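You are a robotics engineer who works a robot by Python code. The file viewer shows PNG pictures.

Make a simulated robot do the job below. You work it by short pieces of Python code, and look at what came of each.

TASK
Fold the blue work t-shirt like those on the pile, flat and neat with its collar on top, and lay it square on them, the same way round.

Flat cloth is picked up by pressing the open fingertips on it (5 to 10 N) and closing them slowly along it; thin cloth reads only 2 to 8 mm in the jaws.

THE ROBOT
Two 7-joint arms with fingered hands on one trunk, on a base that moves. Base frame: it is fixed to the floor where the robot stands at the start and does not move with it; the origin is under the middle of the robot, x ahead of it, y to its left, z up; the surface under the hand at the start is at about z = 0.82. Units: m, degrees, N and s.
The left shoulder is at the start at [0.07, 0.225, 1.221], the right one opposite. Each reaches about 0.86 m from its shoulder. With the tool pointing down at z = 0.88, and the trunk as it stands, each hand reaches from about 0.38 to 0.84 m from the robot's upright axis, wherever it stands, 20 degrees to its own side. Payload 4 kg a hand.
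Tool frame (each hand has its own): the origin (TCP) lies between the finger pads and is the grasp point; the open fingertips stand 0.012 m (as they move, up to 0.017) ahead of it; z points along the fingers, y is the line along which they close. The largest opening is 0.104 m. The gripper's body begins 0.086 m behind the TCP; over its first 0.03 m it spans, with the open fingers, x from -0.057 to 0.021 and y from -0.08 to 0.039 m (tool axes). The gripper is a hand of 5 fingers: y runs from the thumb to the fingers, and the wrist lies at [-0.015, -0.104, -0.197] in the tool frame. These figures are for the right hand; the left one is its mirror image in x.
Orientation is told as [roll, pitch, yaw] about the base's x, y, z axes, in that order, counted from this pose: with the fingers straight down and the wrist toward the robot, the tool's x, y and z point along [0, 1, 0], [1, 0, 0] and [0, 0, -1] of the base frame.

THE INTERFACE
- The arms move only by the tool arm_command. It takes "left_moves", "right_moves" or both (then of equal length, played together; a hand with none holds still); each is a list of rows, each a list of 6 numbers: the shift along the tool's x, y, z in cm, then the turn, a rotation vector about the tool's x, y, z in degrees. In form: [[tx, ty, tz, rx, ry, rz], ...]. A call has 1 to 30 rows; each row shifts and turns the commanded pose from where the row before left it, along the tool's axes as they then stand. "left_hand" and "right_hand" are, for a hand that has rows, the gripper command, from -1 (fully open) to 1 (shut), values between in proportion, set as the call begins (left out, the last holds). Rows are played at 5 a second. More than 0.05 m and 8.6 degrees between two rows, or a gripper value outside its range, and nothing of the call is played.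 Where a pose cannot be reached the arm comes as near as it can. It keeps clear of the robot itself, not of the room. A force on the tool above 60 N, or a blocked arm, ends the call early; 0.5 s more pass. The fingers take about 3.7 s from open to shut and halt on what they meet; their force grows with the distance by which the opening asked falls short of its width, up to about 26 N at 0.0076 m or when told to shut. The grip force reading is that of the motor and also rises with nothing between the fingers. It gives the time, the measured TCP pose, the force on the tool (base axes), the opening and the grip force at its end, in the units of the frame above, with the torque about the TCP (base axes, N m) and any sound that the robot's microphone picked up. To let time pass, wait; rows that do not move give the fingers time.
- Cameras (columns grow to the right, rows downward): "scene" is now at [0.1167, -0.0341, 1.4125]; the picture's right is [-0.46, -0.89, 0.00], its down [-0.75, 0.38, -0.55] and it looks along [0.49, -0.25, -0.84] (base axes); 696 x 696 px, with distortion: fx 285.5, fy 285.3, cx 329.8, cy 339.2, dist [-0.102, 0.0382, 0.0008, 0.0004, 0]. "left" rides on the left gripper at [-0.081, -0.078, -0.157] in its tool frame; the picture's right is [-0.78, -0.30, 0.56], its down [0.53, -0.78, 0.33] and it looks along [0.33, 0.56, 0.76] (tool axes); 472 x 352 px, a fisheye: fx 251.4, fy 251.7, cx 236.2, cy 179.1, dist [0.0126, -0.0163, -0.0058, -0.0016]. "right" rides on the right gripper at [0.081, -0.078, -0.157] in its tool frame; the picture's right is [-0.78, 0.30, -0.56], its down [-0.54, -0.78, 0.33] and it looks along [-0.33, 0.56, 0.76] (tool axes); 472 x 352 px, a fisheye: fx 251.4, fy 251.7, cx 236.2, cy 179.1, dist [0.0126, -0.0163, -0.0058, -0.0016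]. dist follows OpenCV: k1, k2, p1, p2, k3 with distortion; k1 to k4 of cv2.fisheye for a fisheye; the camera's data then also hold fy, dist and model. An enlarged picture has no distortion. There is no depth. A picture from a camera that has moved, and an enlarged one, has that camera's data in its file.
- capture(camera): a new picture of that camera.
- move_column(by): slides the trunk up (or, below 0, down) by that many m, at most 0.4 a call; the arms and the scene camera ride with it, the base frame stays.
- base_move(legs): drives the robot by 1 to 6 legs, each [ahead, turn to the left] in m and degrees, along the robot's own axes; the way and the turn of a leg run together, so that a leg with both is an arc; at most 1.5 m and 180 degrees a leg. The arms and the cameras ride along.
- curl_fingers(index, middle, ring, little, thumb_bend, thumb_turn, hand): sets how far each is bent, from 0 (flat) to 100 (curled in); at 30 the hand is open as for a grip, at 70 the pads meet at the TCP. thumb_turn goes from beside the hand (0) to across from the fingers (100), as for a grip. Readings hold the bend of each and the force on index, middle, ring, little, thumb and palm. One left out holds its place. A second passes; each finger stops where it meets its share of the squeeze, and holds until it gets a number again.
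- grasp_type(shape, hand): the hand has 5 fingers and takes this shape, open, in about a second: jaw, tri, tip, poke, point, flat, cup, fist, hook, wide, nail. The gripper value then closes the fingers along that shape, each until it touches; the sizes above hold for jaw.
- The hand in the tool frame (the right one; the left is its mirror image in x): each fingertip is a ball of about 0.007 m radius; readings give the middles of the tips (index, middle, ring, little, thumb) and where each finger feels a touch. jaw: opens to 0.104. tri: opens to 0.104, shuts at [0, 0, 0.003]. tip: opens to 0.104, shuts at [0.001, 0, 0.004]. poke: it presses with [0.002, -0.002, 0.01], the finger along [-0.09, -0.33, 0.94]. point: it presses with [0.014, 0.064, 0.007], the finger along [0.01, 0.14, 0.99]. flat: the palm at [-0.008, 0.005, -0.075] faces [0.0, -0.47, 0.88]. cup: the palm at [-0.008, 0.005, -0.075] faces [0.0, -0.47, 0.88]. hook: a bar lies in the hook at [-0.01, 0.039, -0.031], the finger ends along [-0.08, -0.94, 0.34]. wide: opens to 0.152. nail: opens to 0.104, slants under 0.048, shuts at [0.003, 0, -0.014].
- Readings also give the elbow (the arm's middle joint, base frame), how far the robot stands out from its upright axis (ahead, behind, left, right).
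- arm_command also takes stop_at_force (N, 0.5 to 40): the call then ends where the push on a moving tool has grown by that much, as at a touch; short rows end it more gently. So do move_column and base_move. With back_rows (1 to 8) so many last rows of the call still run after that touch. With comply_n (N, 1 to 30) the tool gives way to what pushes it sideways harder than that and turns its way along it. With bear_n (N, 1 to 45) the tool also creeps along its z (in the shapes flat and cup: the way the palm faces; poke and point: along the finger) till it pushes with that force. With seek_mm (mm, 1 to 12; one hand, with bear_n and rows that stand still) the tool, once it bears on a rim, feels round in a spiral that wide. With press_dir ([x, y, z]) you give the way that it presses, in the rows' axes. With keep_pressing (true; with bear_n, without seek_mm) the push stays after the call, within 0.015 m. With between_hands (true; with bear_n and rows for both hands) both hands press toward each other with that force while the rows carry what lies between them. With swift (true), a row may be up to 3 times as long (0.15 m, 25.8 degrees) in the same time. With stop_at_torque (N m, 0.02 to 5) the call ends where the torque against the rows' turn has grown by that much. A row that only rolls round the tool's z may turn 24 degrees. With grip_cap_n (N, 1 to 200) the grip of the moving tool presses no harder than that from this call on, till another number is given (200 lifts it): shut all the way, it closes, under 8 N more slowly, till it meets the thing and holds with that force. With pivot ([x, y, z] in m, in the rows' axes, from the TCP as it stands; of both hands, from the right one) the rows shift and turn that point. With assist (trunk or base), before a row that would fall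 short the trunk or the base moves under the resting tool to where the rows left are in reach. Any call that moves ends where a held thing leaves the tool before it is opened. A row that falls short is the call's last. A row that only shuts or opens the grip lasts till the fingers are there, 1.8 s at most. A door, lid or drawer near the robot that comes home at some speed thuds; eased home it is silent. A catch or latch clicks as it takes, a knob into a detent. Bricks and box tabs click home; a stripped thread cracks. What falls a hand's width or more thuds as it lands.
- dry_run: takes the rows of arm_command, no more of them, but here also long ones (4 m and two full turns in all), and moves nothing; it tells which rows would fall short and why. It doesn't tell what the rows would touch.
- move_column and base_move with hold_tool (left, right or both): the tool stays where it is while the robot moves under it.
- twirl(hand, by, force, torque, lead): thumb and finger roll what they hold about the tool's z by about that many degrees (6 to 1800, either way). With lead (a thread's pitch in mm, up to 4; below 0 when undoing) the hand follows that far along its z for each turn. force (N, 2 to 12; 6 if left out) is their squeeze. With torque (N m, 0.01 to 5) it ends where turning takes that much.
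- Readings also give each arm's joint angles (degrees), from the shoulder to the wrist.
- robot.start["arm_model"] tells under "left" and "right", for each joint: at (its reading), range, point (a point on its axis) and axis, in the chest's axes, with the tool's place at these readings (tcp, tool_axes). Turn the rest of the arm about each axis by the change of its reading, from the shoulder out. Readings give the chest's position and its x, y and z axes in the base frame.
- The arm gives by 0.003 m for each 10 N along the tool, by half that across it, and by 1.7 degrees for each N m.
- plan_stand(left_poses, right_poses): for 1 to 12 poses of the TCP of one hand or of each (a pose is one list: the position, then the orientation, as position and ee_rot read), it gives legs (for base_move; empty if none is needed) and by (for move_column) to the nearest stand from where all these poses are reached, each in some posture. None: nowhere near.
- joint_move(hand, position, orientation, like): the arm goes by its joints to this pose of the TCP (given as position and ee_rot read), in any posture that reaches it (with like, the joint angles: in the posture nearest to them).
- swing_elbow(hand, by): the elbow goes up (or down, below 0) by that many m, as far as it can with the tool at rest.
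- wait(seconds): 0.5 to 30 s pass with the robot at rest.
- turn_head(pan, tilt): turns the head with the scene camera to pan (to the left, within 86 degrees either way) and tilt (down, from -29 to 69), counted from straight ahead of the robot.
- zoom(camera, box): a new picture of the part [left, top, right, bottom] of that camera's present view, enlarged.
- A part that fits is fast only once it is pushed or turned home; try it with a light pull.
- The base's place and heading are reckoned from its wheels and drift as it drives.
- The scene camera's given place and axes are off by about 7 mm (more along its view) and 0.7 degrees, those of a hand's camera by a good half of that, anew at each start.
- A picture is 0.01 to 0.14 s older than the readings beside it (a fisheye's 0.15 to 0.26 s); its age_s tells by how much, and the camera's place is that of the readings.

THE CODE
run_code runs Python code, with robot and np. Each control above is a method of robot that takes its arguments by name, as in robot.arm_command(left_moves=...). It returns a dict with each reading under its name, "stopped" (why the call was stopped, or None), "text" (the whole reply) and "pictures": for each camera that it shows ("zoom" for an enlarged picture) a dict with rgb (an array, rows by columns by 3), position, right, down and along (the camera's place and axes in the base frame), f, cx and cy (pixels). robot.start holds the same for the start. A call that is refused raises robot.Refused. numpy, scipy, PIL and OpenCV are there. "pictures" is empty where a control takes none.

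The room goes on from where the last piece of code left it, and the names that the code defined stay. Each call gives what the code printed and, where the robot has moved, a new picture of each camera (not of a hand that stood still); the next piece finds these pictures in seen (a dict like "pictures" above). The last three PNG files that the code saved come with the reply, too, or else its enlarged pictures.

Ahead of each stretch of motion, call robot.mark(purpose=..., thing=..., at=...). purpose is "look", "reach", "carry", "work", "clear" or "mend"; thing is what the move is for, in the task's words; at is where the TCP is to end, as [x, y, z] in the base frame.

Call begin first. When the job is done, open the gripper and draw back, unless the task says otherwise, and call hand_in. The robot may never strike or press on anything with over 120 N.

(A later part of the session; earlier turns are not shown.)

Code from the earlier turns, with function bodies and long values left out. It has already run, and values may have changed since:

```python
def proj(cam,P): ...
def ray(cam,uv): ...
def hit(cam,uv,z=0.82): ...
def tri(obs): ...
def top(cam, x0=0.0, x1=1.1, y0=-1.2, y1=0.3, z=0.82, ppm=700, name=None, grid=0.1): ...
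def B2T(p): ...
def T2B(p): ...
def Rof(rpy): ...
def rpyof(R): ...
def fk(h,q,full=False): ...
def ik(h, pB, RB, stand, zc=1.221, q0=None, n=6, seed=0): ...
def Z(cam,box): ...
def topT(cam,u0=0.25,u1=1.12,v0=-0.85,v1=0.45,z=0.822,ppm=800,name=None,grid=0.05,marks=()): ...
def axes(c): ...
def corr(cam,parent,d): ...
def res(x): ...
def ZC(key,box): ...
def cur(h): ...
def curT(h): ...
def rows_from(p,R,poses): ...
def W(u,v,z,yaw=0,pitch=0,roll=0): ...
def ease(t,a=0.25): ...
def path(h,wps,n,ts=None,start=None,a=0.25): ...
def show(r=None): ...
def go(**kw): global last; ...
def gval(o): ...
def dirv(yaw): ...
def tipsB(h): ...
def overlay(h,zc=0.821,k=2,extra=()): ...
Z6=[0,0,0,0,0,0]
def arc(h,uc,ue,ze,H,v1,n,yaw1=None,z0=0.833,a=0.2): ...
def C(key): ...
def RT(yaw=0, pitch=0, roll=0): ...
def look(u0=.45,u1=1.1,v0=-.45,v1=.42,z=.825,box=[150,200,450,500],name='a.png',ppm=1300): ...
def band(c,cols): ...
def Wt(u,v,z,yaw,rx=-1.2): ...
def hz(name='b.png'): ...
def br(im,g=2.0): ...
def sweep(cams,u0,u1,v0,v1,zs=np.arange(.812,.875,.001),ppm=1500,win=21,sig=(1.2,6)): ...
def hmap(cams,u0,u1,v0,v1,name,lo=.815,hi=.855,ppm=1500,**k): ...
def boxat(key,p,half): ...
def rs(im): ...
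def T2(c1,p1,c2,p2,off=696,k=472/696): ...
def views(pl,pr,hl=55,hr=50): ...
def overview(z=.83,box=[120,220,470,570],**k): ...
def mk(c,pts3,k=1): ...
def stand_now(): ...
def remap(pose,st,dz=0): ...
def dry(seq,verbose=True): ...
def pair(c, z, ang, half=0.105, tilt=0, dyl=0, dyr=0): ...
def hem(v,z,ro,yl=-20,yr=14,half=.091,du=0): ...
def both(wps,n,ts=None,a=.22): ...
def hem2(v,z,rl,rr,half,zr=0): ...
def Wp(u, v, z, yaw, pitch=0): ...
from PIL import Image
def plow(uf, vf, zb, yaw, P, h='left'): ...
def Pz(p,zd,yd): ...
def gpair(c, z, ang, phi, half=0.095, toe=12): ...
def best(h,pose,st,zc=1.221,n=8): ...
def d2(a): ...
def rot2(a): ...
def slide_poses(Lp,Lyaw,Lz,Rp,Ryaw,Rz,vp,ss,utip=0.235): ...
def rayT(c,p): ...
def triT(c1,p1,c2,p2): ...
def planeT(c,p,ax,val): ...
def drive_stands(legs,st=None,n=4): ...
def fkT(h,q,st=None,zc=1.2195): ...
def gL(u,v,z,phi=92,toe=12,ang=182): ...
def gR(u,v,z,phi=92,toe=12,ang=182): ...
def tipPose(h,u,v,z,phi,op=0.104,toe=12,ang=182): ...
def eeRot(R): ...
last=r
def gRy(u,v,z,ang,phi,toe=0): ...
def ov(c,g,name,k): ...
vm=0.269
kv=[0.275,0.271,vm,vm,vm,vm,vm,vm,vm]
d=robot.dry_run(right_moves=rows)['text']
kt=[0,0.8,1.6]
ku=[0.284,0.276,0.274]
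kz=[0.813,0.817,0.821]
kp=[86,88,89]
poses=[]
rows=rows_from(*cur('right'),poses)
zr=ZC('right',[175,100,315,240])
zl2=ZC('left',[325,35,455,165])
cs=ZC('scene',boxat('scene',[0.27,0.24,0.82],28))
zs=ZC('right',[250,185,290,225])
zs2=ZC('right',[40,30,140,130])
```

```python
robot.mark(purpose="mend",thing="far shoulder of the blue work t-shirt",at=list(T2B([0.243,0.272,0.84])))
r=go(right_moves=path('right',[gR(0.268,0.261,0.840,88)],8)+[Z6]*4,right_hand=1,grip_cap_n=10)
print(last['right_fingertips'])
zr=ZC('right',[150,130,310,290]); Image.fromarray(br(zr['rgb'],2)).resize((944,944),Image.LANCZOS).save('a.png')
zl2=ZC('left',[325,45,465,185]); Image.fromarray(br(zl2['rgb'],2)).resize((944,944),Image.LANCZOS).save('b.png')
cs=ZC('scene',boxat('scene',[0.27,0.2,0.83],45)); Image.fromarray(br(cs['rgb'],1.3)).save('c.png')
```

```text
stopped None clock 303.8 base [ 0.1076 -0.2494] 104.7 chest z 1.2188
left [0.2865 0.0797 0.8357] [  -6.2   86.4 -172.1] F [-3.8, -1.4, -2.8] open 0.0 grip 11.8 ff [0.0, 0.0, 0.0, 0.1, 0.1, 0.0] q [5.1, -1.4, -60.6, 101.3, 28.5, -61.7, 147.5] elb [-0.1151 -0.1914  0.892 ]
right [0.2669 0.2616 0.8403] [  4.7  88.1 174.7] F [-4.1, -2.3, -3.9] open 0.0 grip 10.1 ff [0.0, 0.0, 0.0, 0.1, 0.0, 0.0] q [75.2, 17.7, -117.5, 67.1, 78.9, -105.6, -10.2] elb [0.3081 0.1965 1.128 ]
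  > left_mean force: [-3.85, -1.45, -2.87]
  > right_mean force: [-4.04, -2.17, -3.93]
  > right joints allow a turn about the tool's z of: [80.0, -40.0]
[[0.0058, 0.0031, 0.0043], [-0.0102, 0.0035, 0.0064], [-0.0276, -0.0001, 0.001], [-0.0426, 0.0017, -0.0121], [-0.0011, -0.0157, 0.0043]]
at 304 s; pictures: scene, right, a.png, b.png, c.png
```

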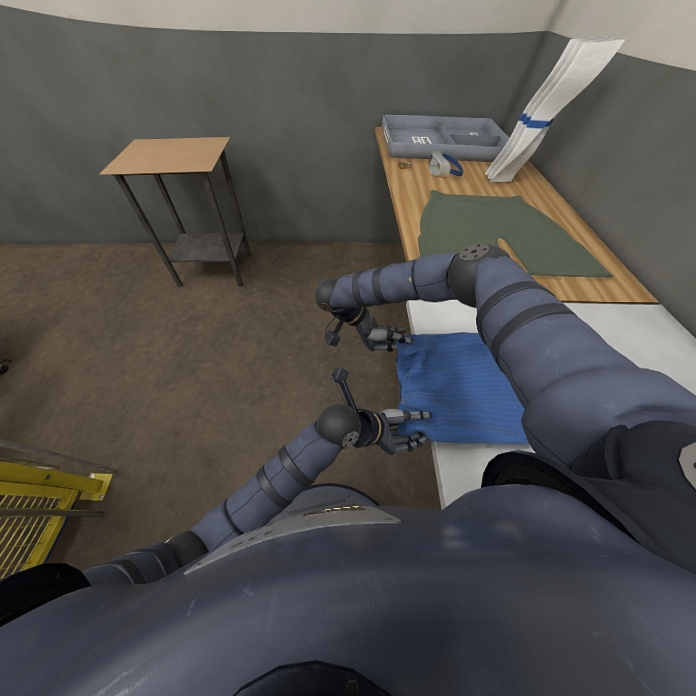

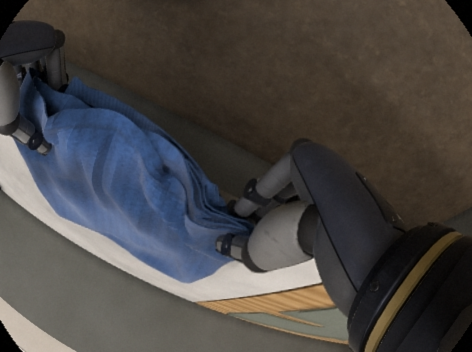

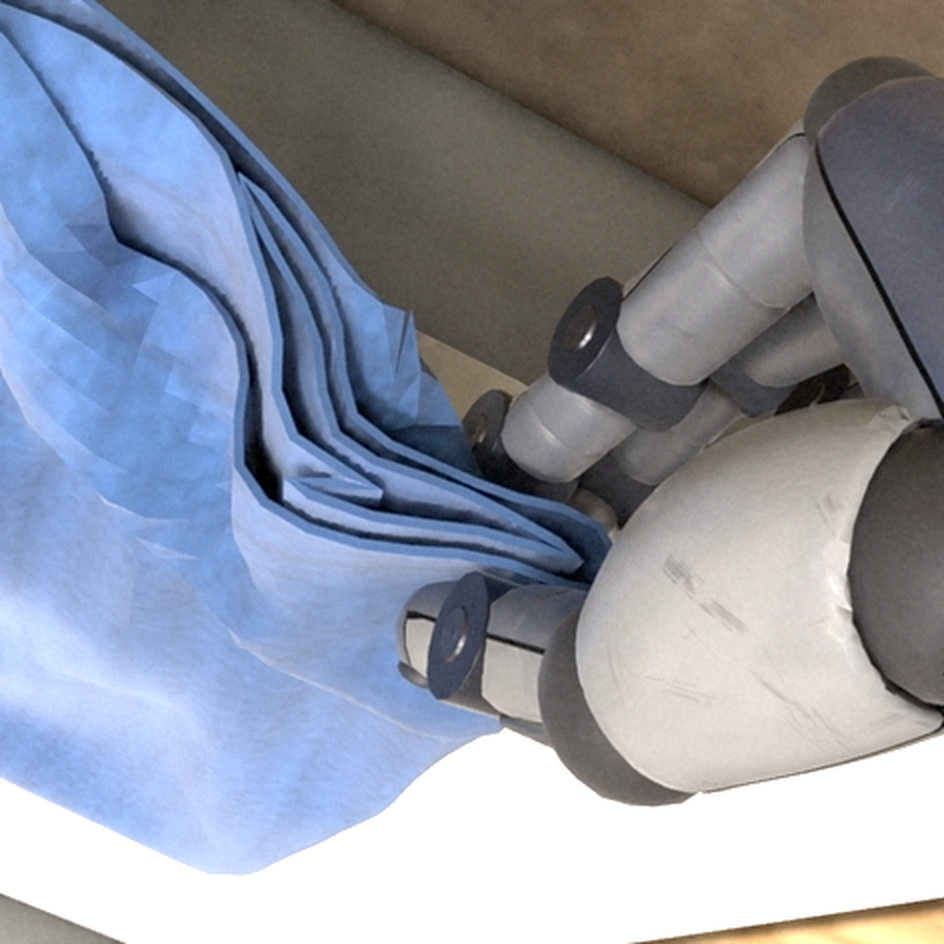

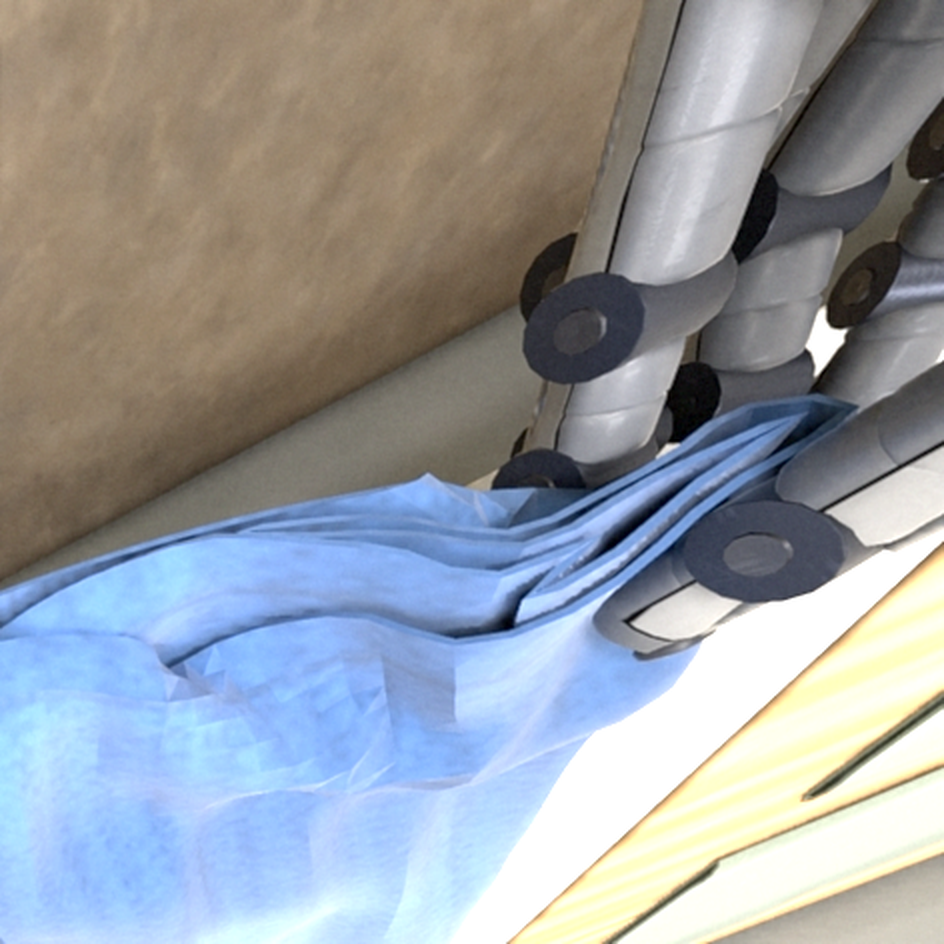

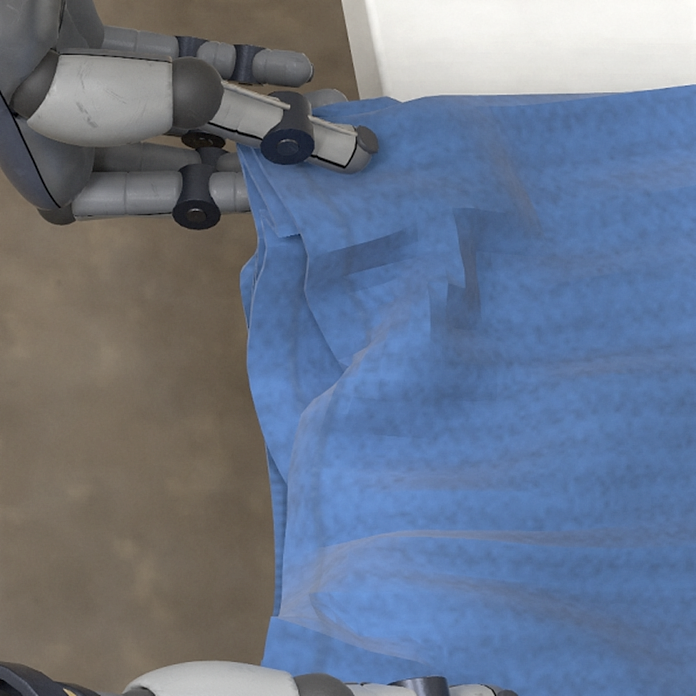

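```python
tp=triT(zr,np.array((412,310))/2,zl2,np.array((428,475))/2); print('tip',tp)
print('hem2',triT(zr,np.array((582,565))/2,zl2,np.array((795,415))/2))
print(np.round([B2T(p) for p in tipsB('right')],3)); print(np.round([B2T(p) for p in tipsB('left')],3))
# shoulder edge: points on the left picture's outline met with the right picture's outline
for pl_ in [(480,488),(530,489),(580,490)]:
    best_=min([(triT(zr,np.array(pr_)/2,zl2,np.array(pl_)/2)[::-1],pr_) for pr_ in [(418+t*(470-418),358+t*(448-358)) for t in np.linspace(0,1.6,33)]],key=lambda x:x[0][0])
    print(pl_,best_)
zn=ZC('left',[200,120,290,210]); zn2=ZC('right',[35,40,115,120])
Image.fromarray(np.hstack([br(zn['rgb'],2),br(zn2['rgb'],2)])).resize((1888,944),Image.LANCZOS).save('a.png')
```

```text
tip (array([0.2399, 0.2322, 0.8322]), 0.0024)
hem2 (array([0.2355, 0.2627, 0.8553]), 0.0039)
[[0.27  0.255 0.837]
 [0.275 0.271 0.837]
 [0.273 0.289 0.84 ]
 [0.262 0.306 0.839]
 [0.272 0.262 0.856]]
[[0.289 0.087 0.829]
 [0.293 0.069 0.831]
 [0.294 0.053 0.836]
 [0.285 0.036 0.834]
 [0.291 0.081 0.849]]
(480, 488) ((0.0016, array([0.2404, 0.2354, 0.8384])), (np.float64(418.0), np.float64(358.0)))
(530, 489) ((0.0001, array([0.2389, 0.2383, 0.8427])), (np.float64(433.6), np.float64(385.0)))
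(580, 490) ((0.0001, array([0.2407, 0.2439, 0.8458])), (np.float64(459.6), np.float64(430.0)))
at 304 s; pictures: a.png
```

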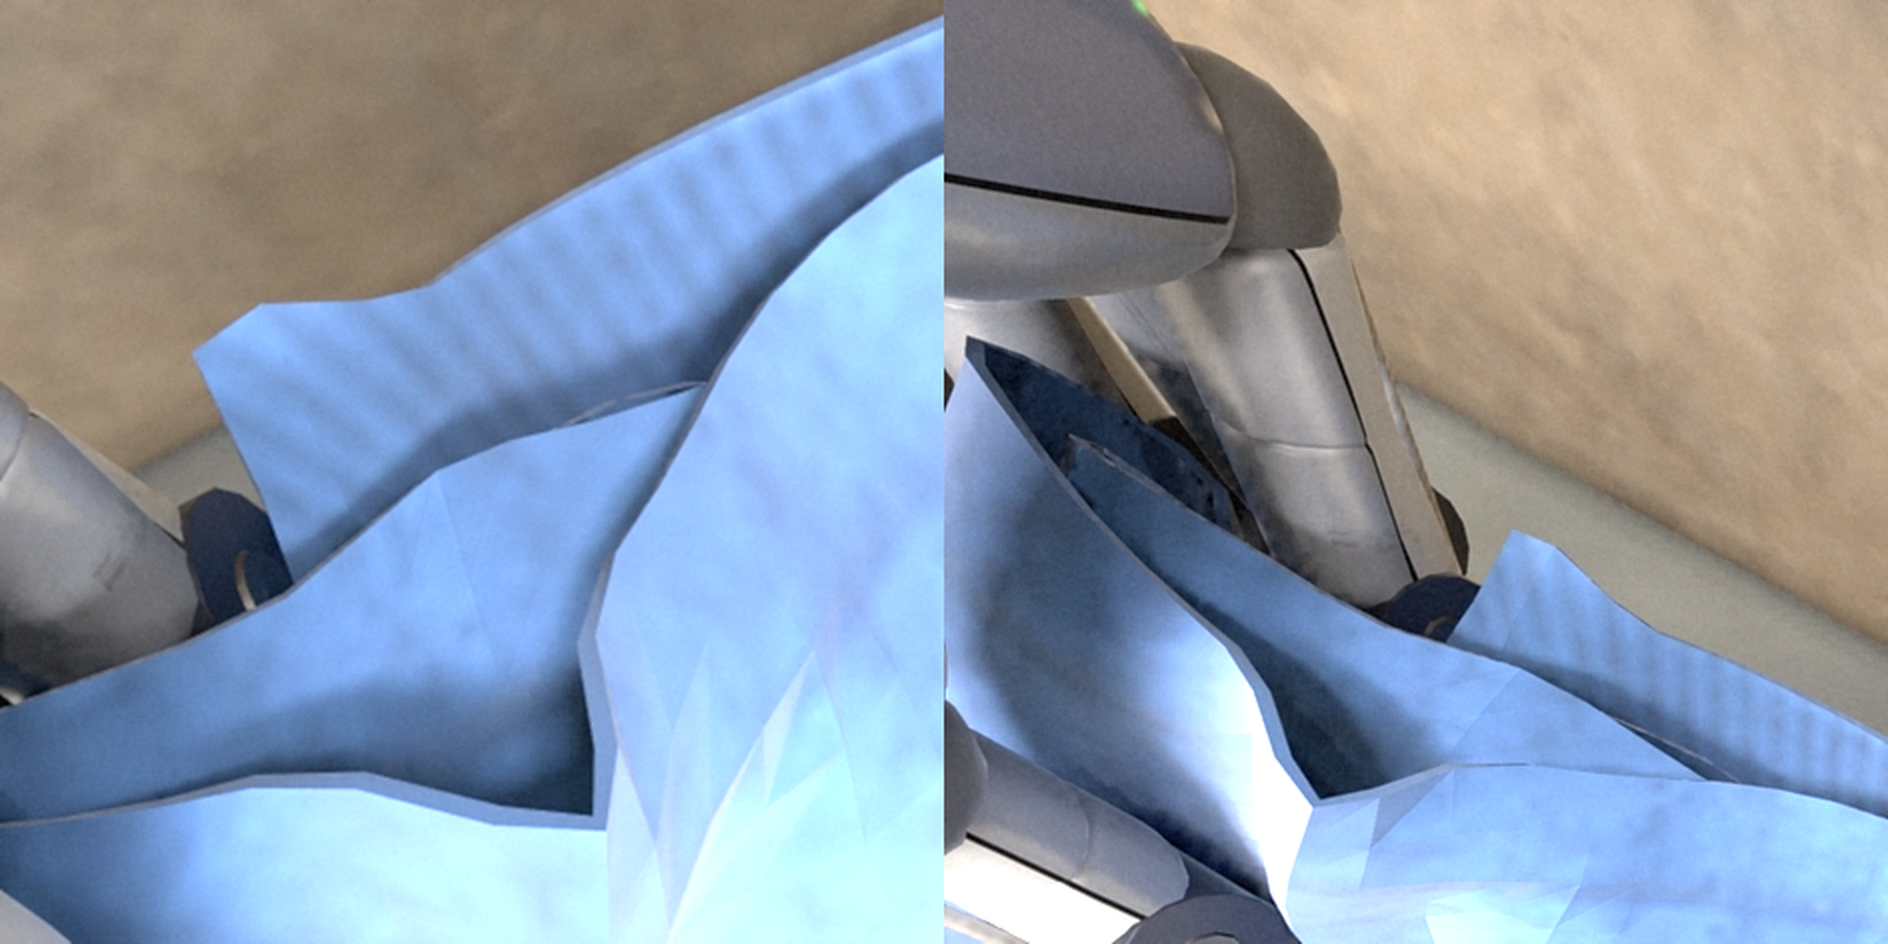

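```python
print('near tip',triT(zn,np.array((192,354))/2,zn2,np.array((1511-944,532))/2))
def Gf(u,v,z,ang,phi,tilt=0):
    f=np.r_[d2(ang),0]; up=np.array([0,0,1.]); ph=np.radians(phi)
    p,R=Pz([u,v,z],-up*np.cos(ph)-f*np.sin(ph),f*np.cos(ph)-up*np.sin(ph))
    return p,R
pL,RL=cur('left'); pR,RR=cur('right')
mid=B2T((pL+pR)/2); G0=Gf(mid[0],mid[1],mid[2],180,87)
REL={h:(G0[1].T@(p-G0[0]),G0[1].T@R) for h,(p,R) in (('left',(pL,RL)),('right',(pR,RR)))}
print(mid,{h:np.round(REL[h][0],4) for h in REL})
WID=0.005
def GP(u,v,z,ang,phi,wid=None):
    wid=WID if wid is None else wid
    p,R=Gf(u,v,z,ang,phi)
    return tuple((p+R@(REL[h][0]+np.array([s*wid,0,0])),R@REL[h][1]) for h,s in (('left',1),('right',-1)))
def relT(x,y,st=None):
    st=stand_now() if st is None else st
    return np.array(st[:2])+rot2(st[2])@np.array([x,y])
def tryseq(seq,dz=0):
    P=[GP(*s) for s in seq]
    sh=np.array([0,0,-dz])
    lr=rows_from(*cur('left'),[(p[0][0]+sh,p[0][1]) for p in P]); rr=rows_from(*cur('right'),[(p[1][0]+sh,p[1][1]) for p in P])
    print([l[:420] for l in robot.dry_run(left_moves=lr,right_moves=rr)['text'].split('\n') if 'fingertips' not in l])
H=stand_now()[2]
seq=[(0.275,0.17,0.88,180,78),(0.29,0.17,0.97,180,58),(0.31,0.17,1.07,178,40),(0.31,0.175,1.15,172,28),
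     (*relT(0.42,-0.20),1.18,H+48,12),(*relT(0.48,-0.11),1.20,H+28,-8),(*relT(0.54,-0.03),1.21,H+10,-28),(*relT(0.58,0),1.22,H,-42)]
tryseq(seq)
```

```text
near tip (array([0.2326, 0.095 , 0.8132]), 0.004)
[0.2767 0.1707 0.838 ] {'left': array([0.091 , 0.0018, 0.0099]), 'right': array([-0.091 , -0.0018, -0.0099])}
["left hand would fall short: row 2, 3, 4, 5, 6 (row 2: the arm would meet the robot's body; short by 0.065 m and 14.0 degrees; another posture of the arm reaches the last pose; with assist the robot looks for a place from which the rows are in reach)"]
at 304 s; pictures: scene
```

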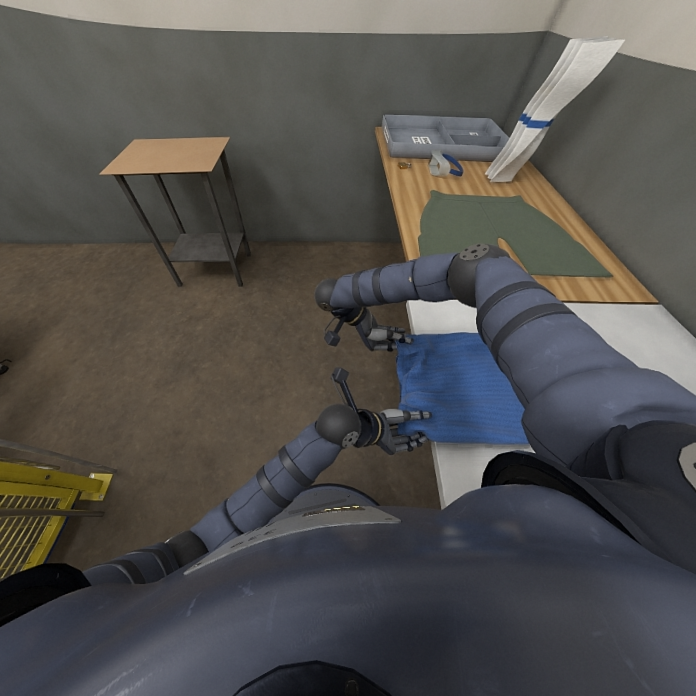

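```python
def lerpseq(keys,n):
    keys=np.array(keys,float); t=np.linspace(0,len(keys)-1,n+1)[1:]
    return [tuple(np.array([np.interp(x,np.arange(len(keys)),keys[:,j]) for j in range(5)])) for x in t]
S0=(mid[0],mid[1],mid[2],180,87)
for name,keys in {
 'fwd':[S0,(0.27,0.20,0.95,178,68),(0.265,0.25,1.06,172,50),(0.26,0.28,1.15,160,32),(*relT(0.54,-0.13),1.19,H+33,10),(*relT(0.56,-0.05),1.21,H+14,-15),(*relT(0.58,0),1.22,H,-42)],
 'fwd2':[S0,(0.255,0.19,0.95,174,70),(0.24,0.22,1.06,164,52),(0.22,0.25,1.15,150,32),(*relT(0.52,-0.10),1.19,H+26,10),(*relT(0.55,-0.04),1.21,H+10,-15),(*relT(0.58,0),1.22,H,-42)],
 'fwd3':[S0,(0.27,0.22,0.95,172,70),(0.26,0.27,1.06,160,52),(0.24,0.30,1.15,146,32),(*relT(0.57,-0.10),1.19,H+24,10),(*relT(0.58,-0.04),1.21,H+10,-15),(*relT(0.58,0),1.22,H,-42)],
 }.items():
    print(name); tryseq(lerpseq(keys,18))
```

```text
fwd
["left hand would fall short: row 4, 5, 6, 7 (row 4: the arm would meet the robot's body; short by 0.009 m and 1.0 degrees; another posture of the arm reaches the last pose; with assist the robot looks for a place from which the rows are in reach)"]
fwd2
['every row is in reach']
fwd3
['every row is in reach']
at 304 s; pictures: scene
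```

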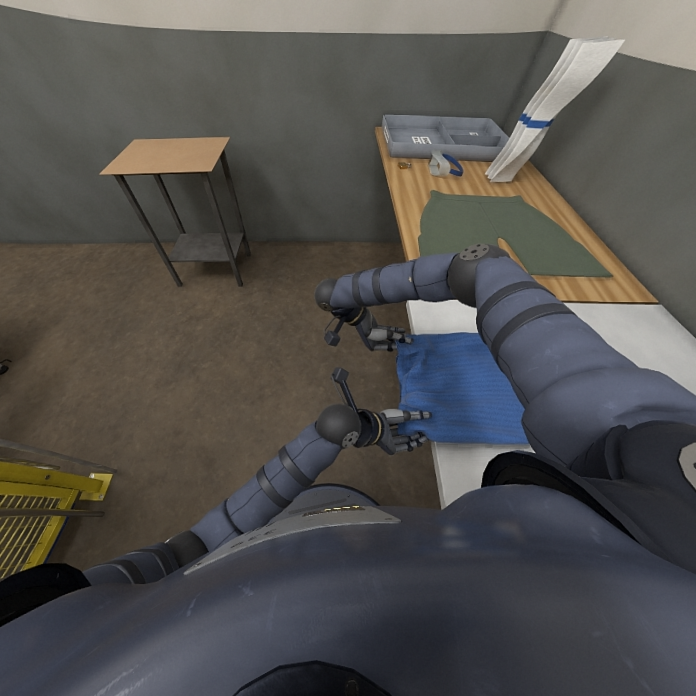

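```python
K=[S0,(0.258,0.20,0.95,173,70),(0.245,0.24,1.06,162,52),(0.228,0.27,1.15,148,32),(*relT(0.54,-0.10),1.19,H+25,10),(*relT(0.56,-0.04),1.21,H+10,-15),(*relT(0.58,0),1.22,H,-42)]
tryseq(lerpseq(K,18))
robot.mark(purpose="carry",thing="blue work t-shirt",at=list(T2B([0.73,-0.62,0.90])))
lr,rr=both([GP(*K[1]),GP(*K[2])],16)
print(np.abs(np.array(lr)).max(0),np.abs(np.array(rr)).max(0))
r=go(left_moves=lr,right_moves=rr,left_hand=1,right_hand=1,grip_cap_n=12)
print(last['left_fingertips'],last['right_fingertips'])
zr=ZC('right',[150,130,310,290]); Image.fromarray(br(zr['rgb'],2)).resize((944,944),Image.LANCZOS).save('a.png')
cs=ZC('scene',boxat('scene',[0.28,0.22,0.97],110)); Image.fromarray(br(cs['rgb'],1.3)).save('c.png')
```

```text
['every row is in reach']
[0.8909 1.6926 1.2211 2.6695 1.4714 1.5059] [0.4998 1.8242 0.9347 2.9398 1.5567 0.3137]
stopped None clock 307.4 base [ 0.1076 -0.2494] 104.7 chest z 1.2175
left [0.2237 0.146  1.0533] [-13.1  51.1 162.9] F [-1.9, -2.1, -2.4] open 0.0 grip 11.8 ff [0.0, 0.0, 0.0, 0.1, 0.0, 0.1] q [79.0, -4.7, -74.6, 101.8, 76.3, -92.1, 170.0] elb [-0.1673  0.0871  1.16  ]
right [0.2692 0.3336 1.0671] [ 10.2  53.2 161.9] F [-2.8, -0.3, -2.9] open 0.0 grip 12.1 ff [0.0, 0.1, 0.0, 0.1, 0.0, 0.0] q [102.0, 37.3, -102.2, 71.6, 101.7, -106.1, -16.5] elb [0.4145 0.1862 1.27  ]
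  > left joints allow a turn about the tool's z of: [360.0, -10.0]
  > right joints allow a turn about the tool's z of: [120.0, -40.0]
[[-0.0065, 0.0063, 0.0046], [0.0103, 0.0056, 0.0049], [0.0277, -0.0001, 0.0009], [0.042, 0.0022, -0.0117], [-0.0004, -0.0125, 0.0037]] [[0.0067, 0.0041, 0.0048], [-0.0113, 0.004, 0.006], [-0.0275, 0.0012, 0.0005], [-0.0426, 0.0017, -0.0121], [-0.0012, -0.0126, 0.0045]]
at 308 s; pictures: scene, right, left, a.png, c.png
```

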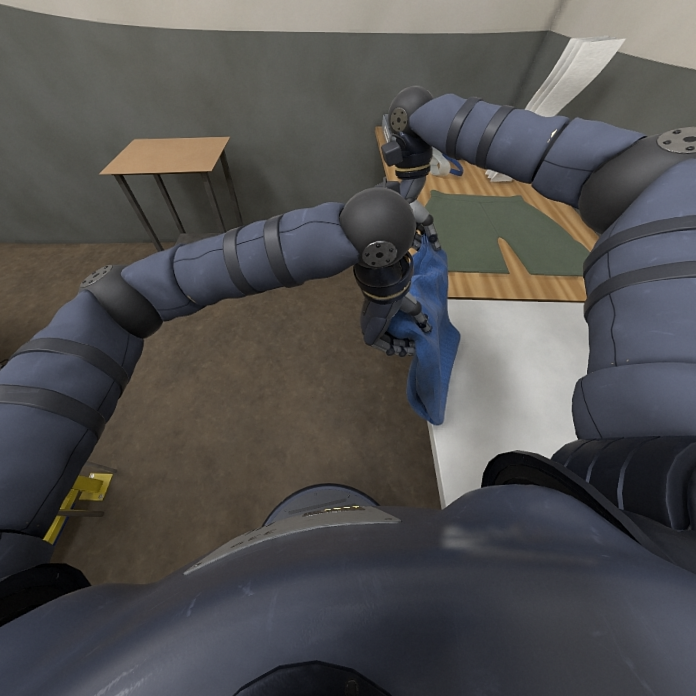

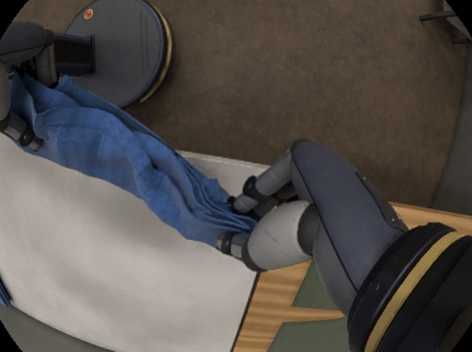

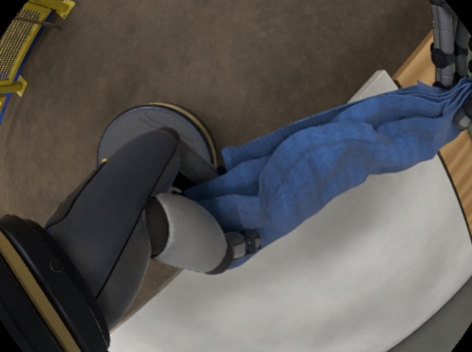

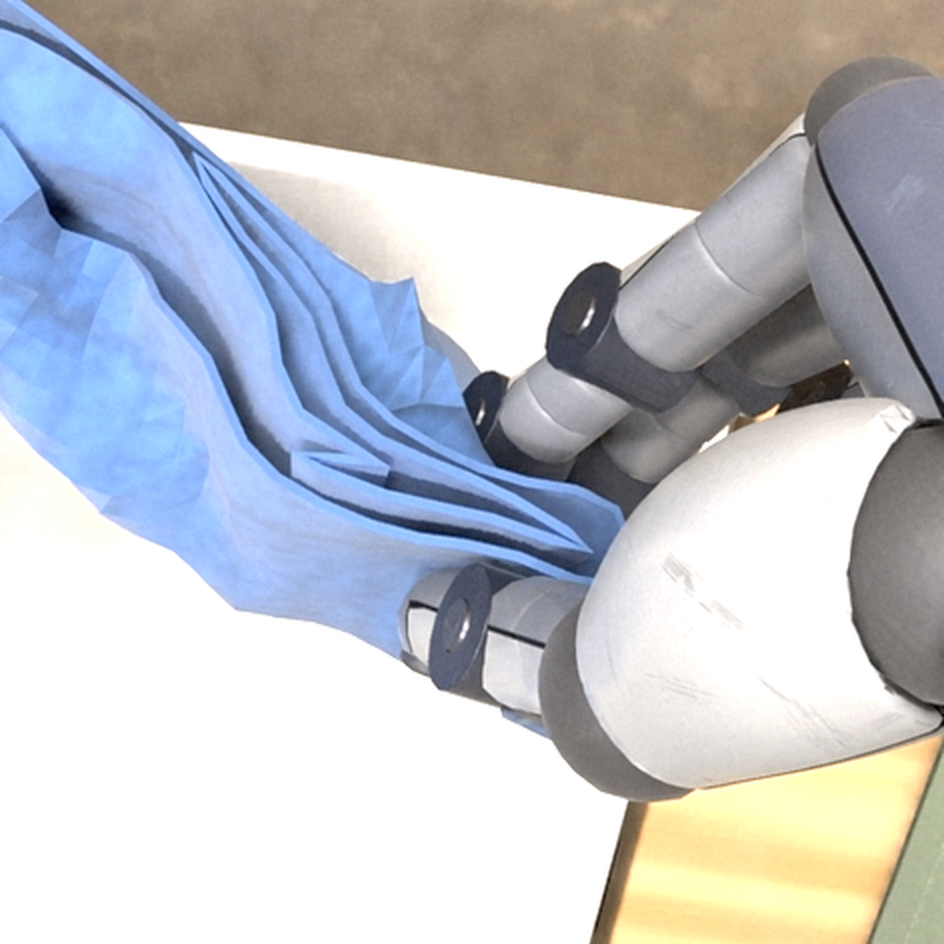

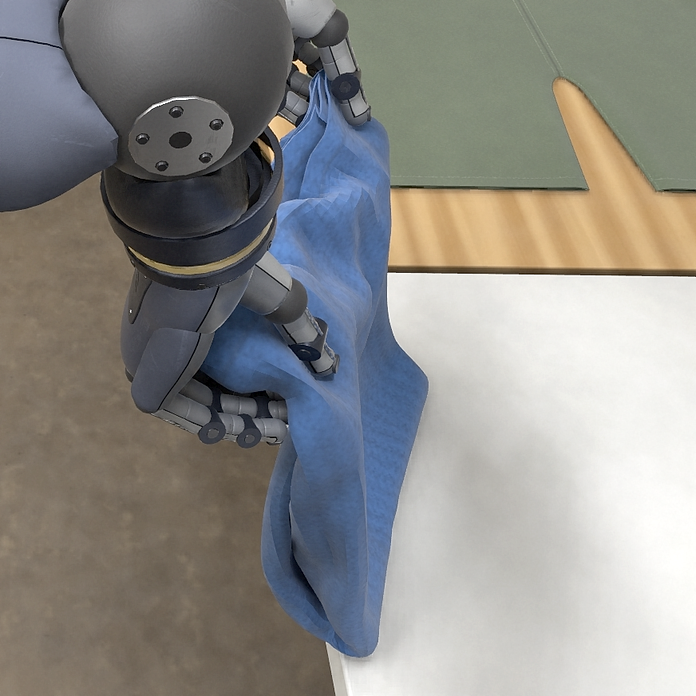

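```python
K2=[(0.24,0.26,1.15,151,34)]+K[4:]
lr,rr=both([GP(*k) for k in K2],26)
print(np.abs(np.array(lr)).max(0),np.abs(np.array(rr)).max(0))
d=robot.dry_run(left_moves=lr,right_moves=rr)['text']; print(d[:300])
if d.startswith('every'):
    r=go(left_moves=lr,right_moves=rr)
print(last['left_fingertips'],last['right_fingertips'])
zr=ZC('right',[150,130,310,290]); Image.fromarray(br(zr['rgb'],2)).resize((944,944),Image.LANCZOS).save('a.png')
c_=relT(0.58,0); cs=ZC('scene',boxat('scene',[c_[0],c_[1],1.06],130)); Image.fromarray(br(cs['rgb'],1.3)).save('c.png')
```

```text
[1.0812 2.3847 1.9038 6.7191 1.6775 4.8463] [1.669  1.6908 1.2652 7.7955 1.4933 2.6002]
every row is in reach
left fingertips at the last pose, as now bent (base frame): [[-0.008, 0.328, 1.217], [-0.025, 0.333, 1.213], [-0.043, 0.331, 1.209], [-0.06, 0.328, 1.217], [-0.017, 0.315, 1.203]]
right fingertips at the last pose, as now bent (base frame): [[0.166, 0.29, 1.226], [0.183, 0.291,
stopped None clock 313.2 base [ 0.1076 -0.2494] 104.7 chest z 1.2185
left [-0.1358  0.2935  1.2145] [-14.7 -42.7 105.9] F [-0.8, -1.1, -4.2] open 0.0 grip 12.3 ff [0.0, 0.0, 0.1, 0.0, 0.0, 0.0] q [113.3, 47.1, -103.3, 127.0, 22.4, -65.9, 103.5] elb [-0.4074 -0.08    1.309 ]
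right [0.0548 0.3281 1.2258] [  9.9 -40.9 104.7] F [2.4, -0.5, -4.2] open 0.0 grip 12.1 ff [0.0, 0.1, 0.1, 0.0, 0.0, 0.1] q [109.7, 46.3, -94.1, 128.4, 28.9, -73.7, 94.6] elb [0.465  0.1569 1.299 ]
  > left joints allow a turn about the tool's z of: [360.0, -90.0]
  > right joints allow a turn about the tool's z of: [90.0, -60.0]
[[-0.0073, 0.007, 0.0049], [0.0103, 0.0056, 0.0049], [0.0275, -0.0015, 0.0011], [0.042, 0.0022, -0.0117], [-0.0008, -0.0123, 0.0036]] [[0.0067, 0.0041, 0.0048], [-0.0108, 0.0051, 0.0056], [-0.0275, 0.0012, 0.0005], [-0.0426, 0.0017, -0.0121], [-0.0012, -0.0126, 0.0045]]
at 314 s; pictures: scene, right, left, a.png, c.png
```

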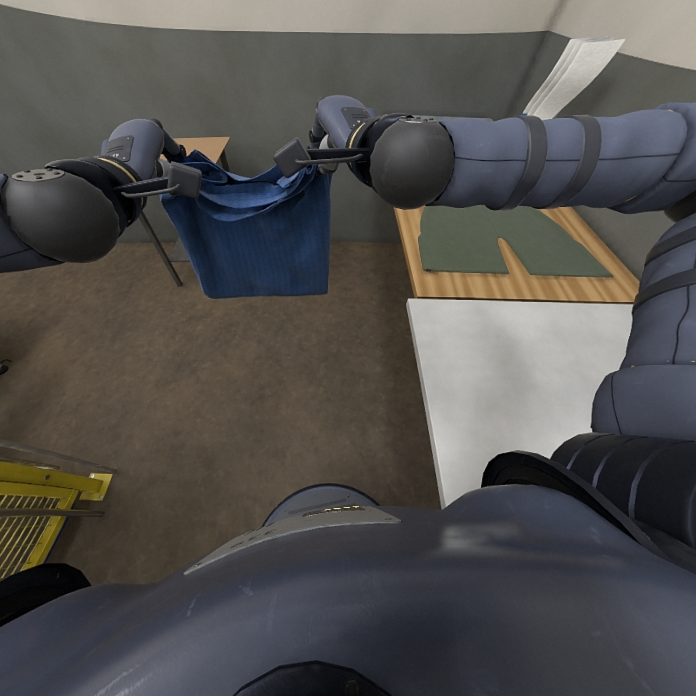

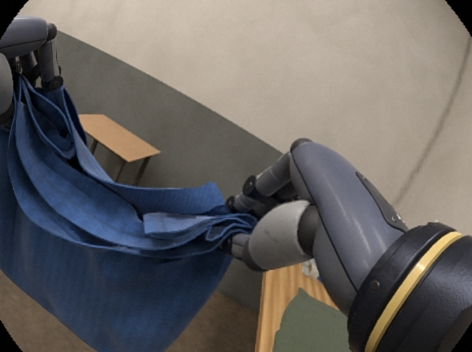

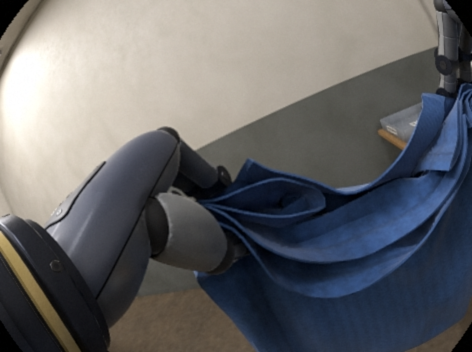

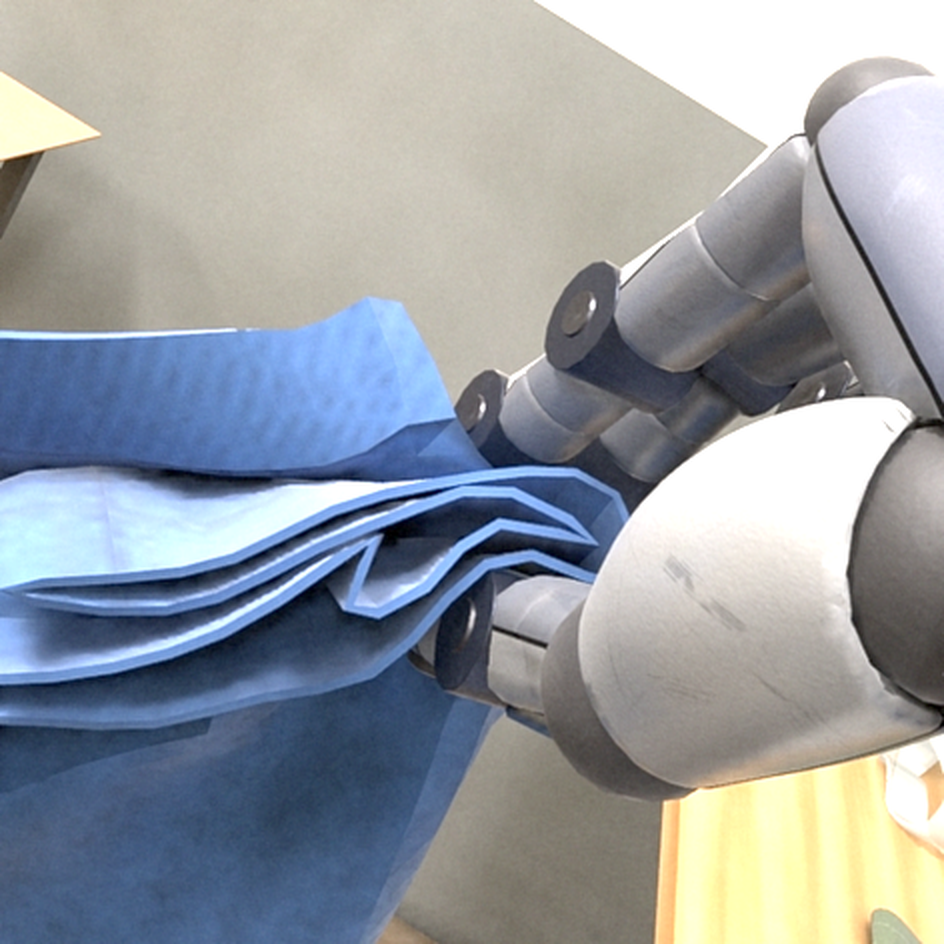

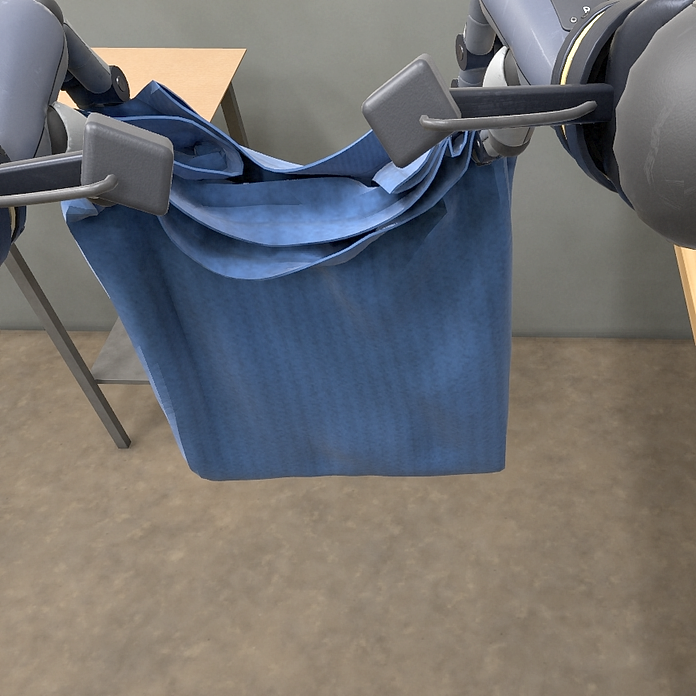

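```python
cl=C('left'); cr=C('right'); cs0=C('scene')
def toRel(p,st=None):
    st=stand_now() if st is None else st
    return np.r_[rot2(-st[2])@(np.array(p[:2])-np.array(st[:2])),p[2]]
tl=triT(cl,(248,159),cr,(63,87)); tr=triT(cl,(421,94),cr,(214,182))
print('tips',toRel(tl[0]),tl[1],toRel(tr[0]),tr[1],np.linalg.norm(tl[0]-tr[0]))
print('TCP',toRel(curT('left')[0]),toRel(curT('right')[0]))
for px in [(200,477),(350,477),(505,469)]:
    o,d=rayT(cs,px); o=toRel(o); d=np.r_[rot2(-stand_now()[2])@d[:2],d[2]]
    print([np.round(o+d*(x-o[0])/d[0],3) for x in (0.57,0.59,0.61)])
print(np.round(drive_stands([[-0.37,-12],[0,-88]])[-1],3))
```

```text
tips [0.5562 0.0672 1.261 ] 0.0018 [ 0.5693 -0.0642  1.2487] 0.0001 0.13254802903098936
TCP [0.5868 0.0977 1.2145] [ 0.572  -0.0954  1.2258]
[array([0.57 , 0.145, 0.979]), array([0.59 , 0.152, 0.959]), array([0.61 , 0.159, 0.94 ])]
[array([0.57 , 0.027, 0.953]), array([0.59 , 0.029, 0.932]), array([0.61 , 0.031, 0.911])]
[array([ 0.57 , -0.111,  0.933]), array([ 0.59 , -0.115,  0.911]), array([ 0.61, -0.12,  0.89])]
[ 0.163 -0.614  4.7  ]
at 314 s; pictures: none, as the robot has not moved
```

```python
r=robot.base_move(legs=[[-0.37,-12],[0,-88]]); last=r; show(r)
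print(r['text'][-160:]); print(last['left_fingertips'],last['right_fingertips'])
```

```text
stopped None clock 319.8 base [ 0.1609 -0.6219] 5.3 chest z 1.2185
left [ 0.7356 -0.4727  1.2148] [-14.8 -42.8   5.9] F [-0.6, 2.1, -1.7] open 0.0 grip 12.6 ff [0.0, 0.0, 0.0, 0.1, 0.0, 0.0] q [113.1, 47.3, -103.1, 127.0, 22.2, -65.5, 103.2] elb [ 0.4122 -0.1421  1.308 ]
right [ 0.7379 -0.6659  1.2257] [ 10.1 -41.1   4.9] F [-0.1, -1.2, -2.0] open 0.0 grip 12.3 ff [0.0, 0.0, 0.1, 0.0, 0.1, 0.1] q [109.4, 46.2, -93.9, 128.5, 28.4, -74.1, 94.9] elb [ 0.5028 -1.0418  1.298 ]
hest position: [-0.0784, -0.6368, 1.2185]
chest axes: [[0.9582, -0.286, -0.0002], [0.286, 0.9582, -0.0004], [0.0004, 0.0003, 1.0]]
head pan, tilt: [-12.0, 56.0]
[[-0.0071, 0.0067, 0.0047], [0.0107, 0.0044, 0.0051], [0.0275, -0.0015, 0.0011], [0.042, 0.0022, -0.0117], [-0.0035, -0.0129, 0.0041]] [[0.0073, 0.0042, 0.004], [-0.0108, 0.0051, 0.0056], [-0.0275, 0.0012, 0.0005], [-0.0426, 0.0017, -0.0121], [-0.0037, -0.0135, 0.0031]]
at 320 s; pictures: scene, right, left
```

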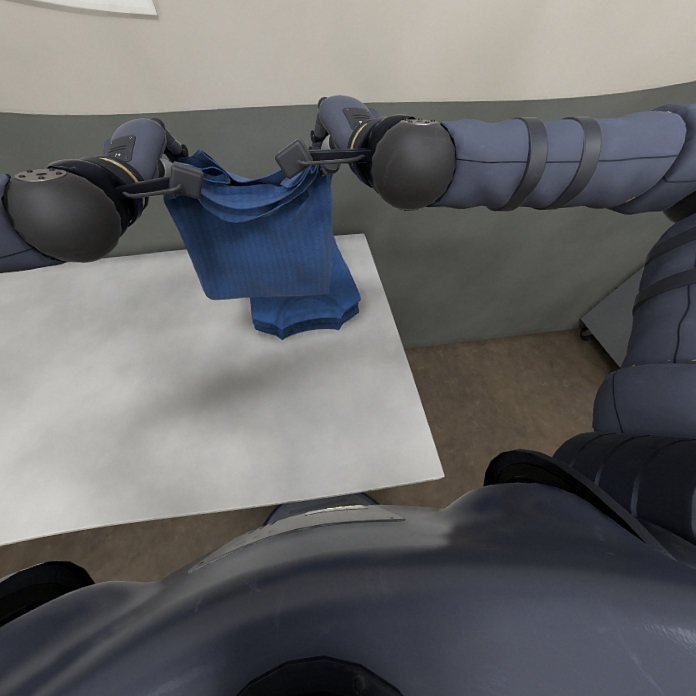

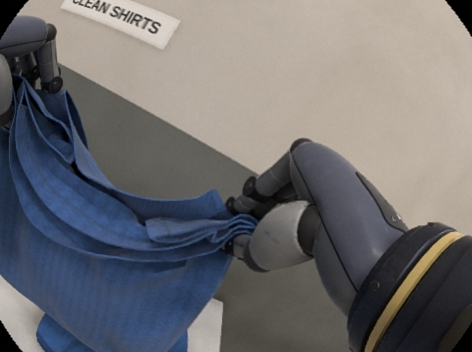

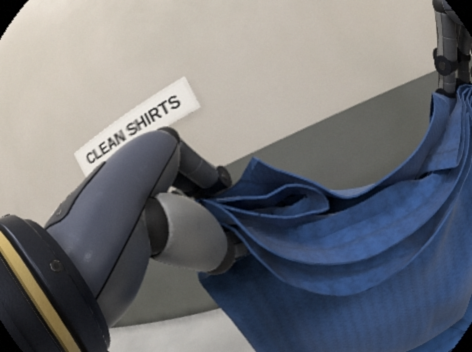

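```python
cs=ZC('scene',[235,215,385,365]); Image.fromarray(br(cs['rgb'],1.4)).resize((1392,1392),Image.LANCZOS).save('a.png')
zr=ZC('right',[20,250,130,352]); Image.fromarray(br(zr['rgb'],1.8)).save('b.png')
cs0=C('scene')
print('table',planeT(cs0,(443,477),2,0.818),planeT(cs0,(365,234),2,0.818),planeT(cs0,(0,543),2,0.818),planeT(cs0,(0,273),2,0.818))
```

```text
table [ 0.3367 -0.8623  0.818 ] [ 1.1105 -0.8561  0.818 ] [ 0.3272 -0.0546  0.818 ] [1.0718 0.3467 0.818 ]
at 320 s; pictures: a.png, b.png
```

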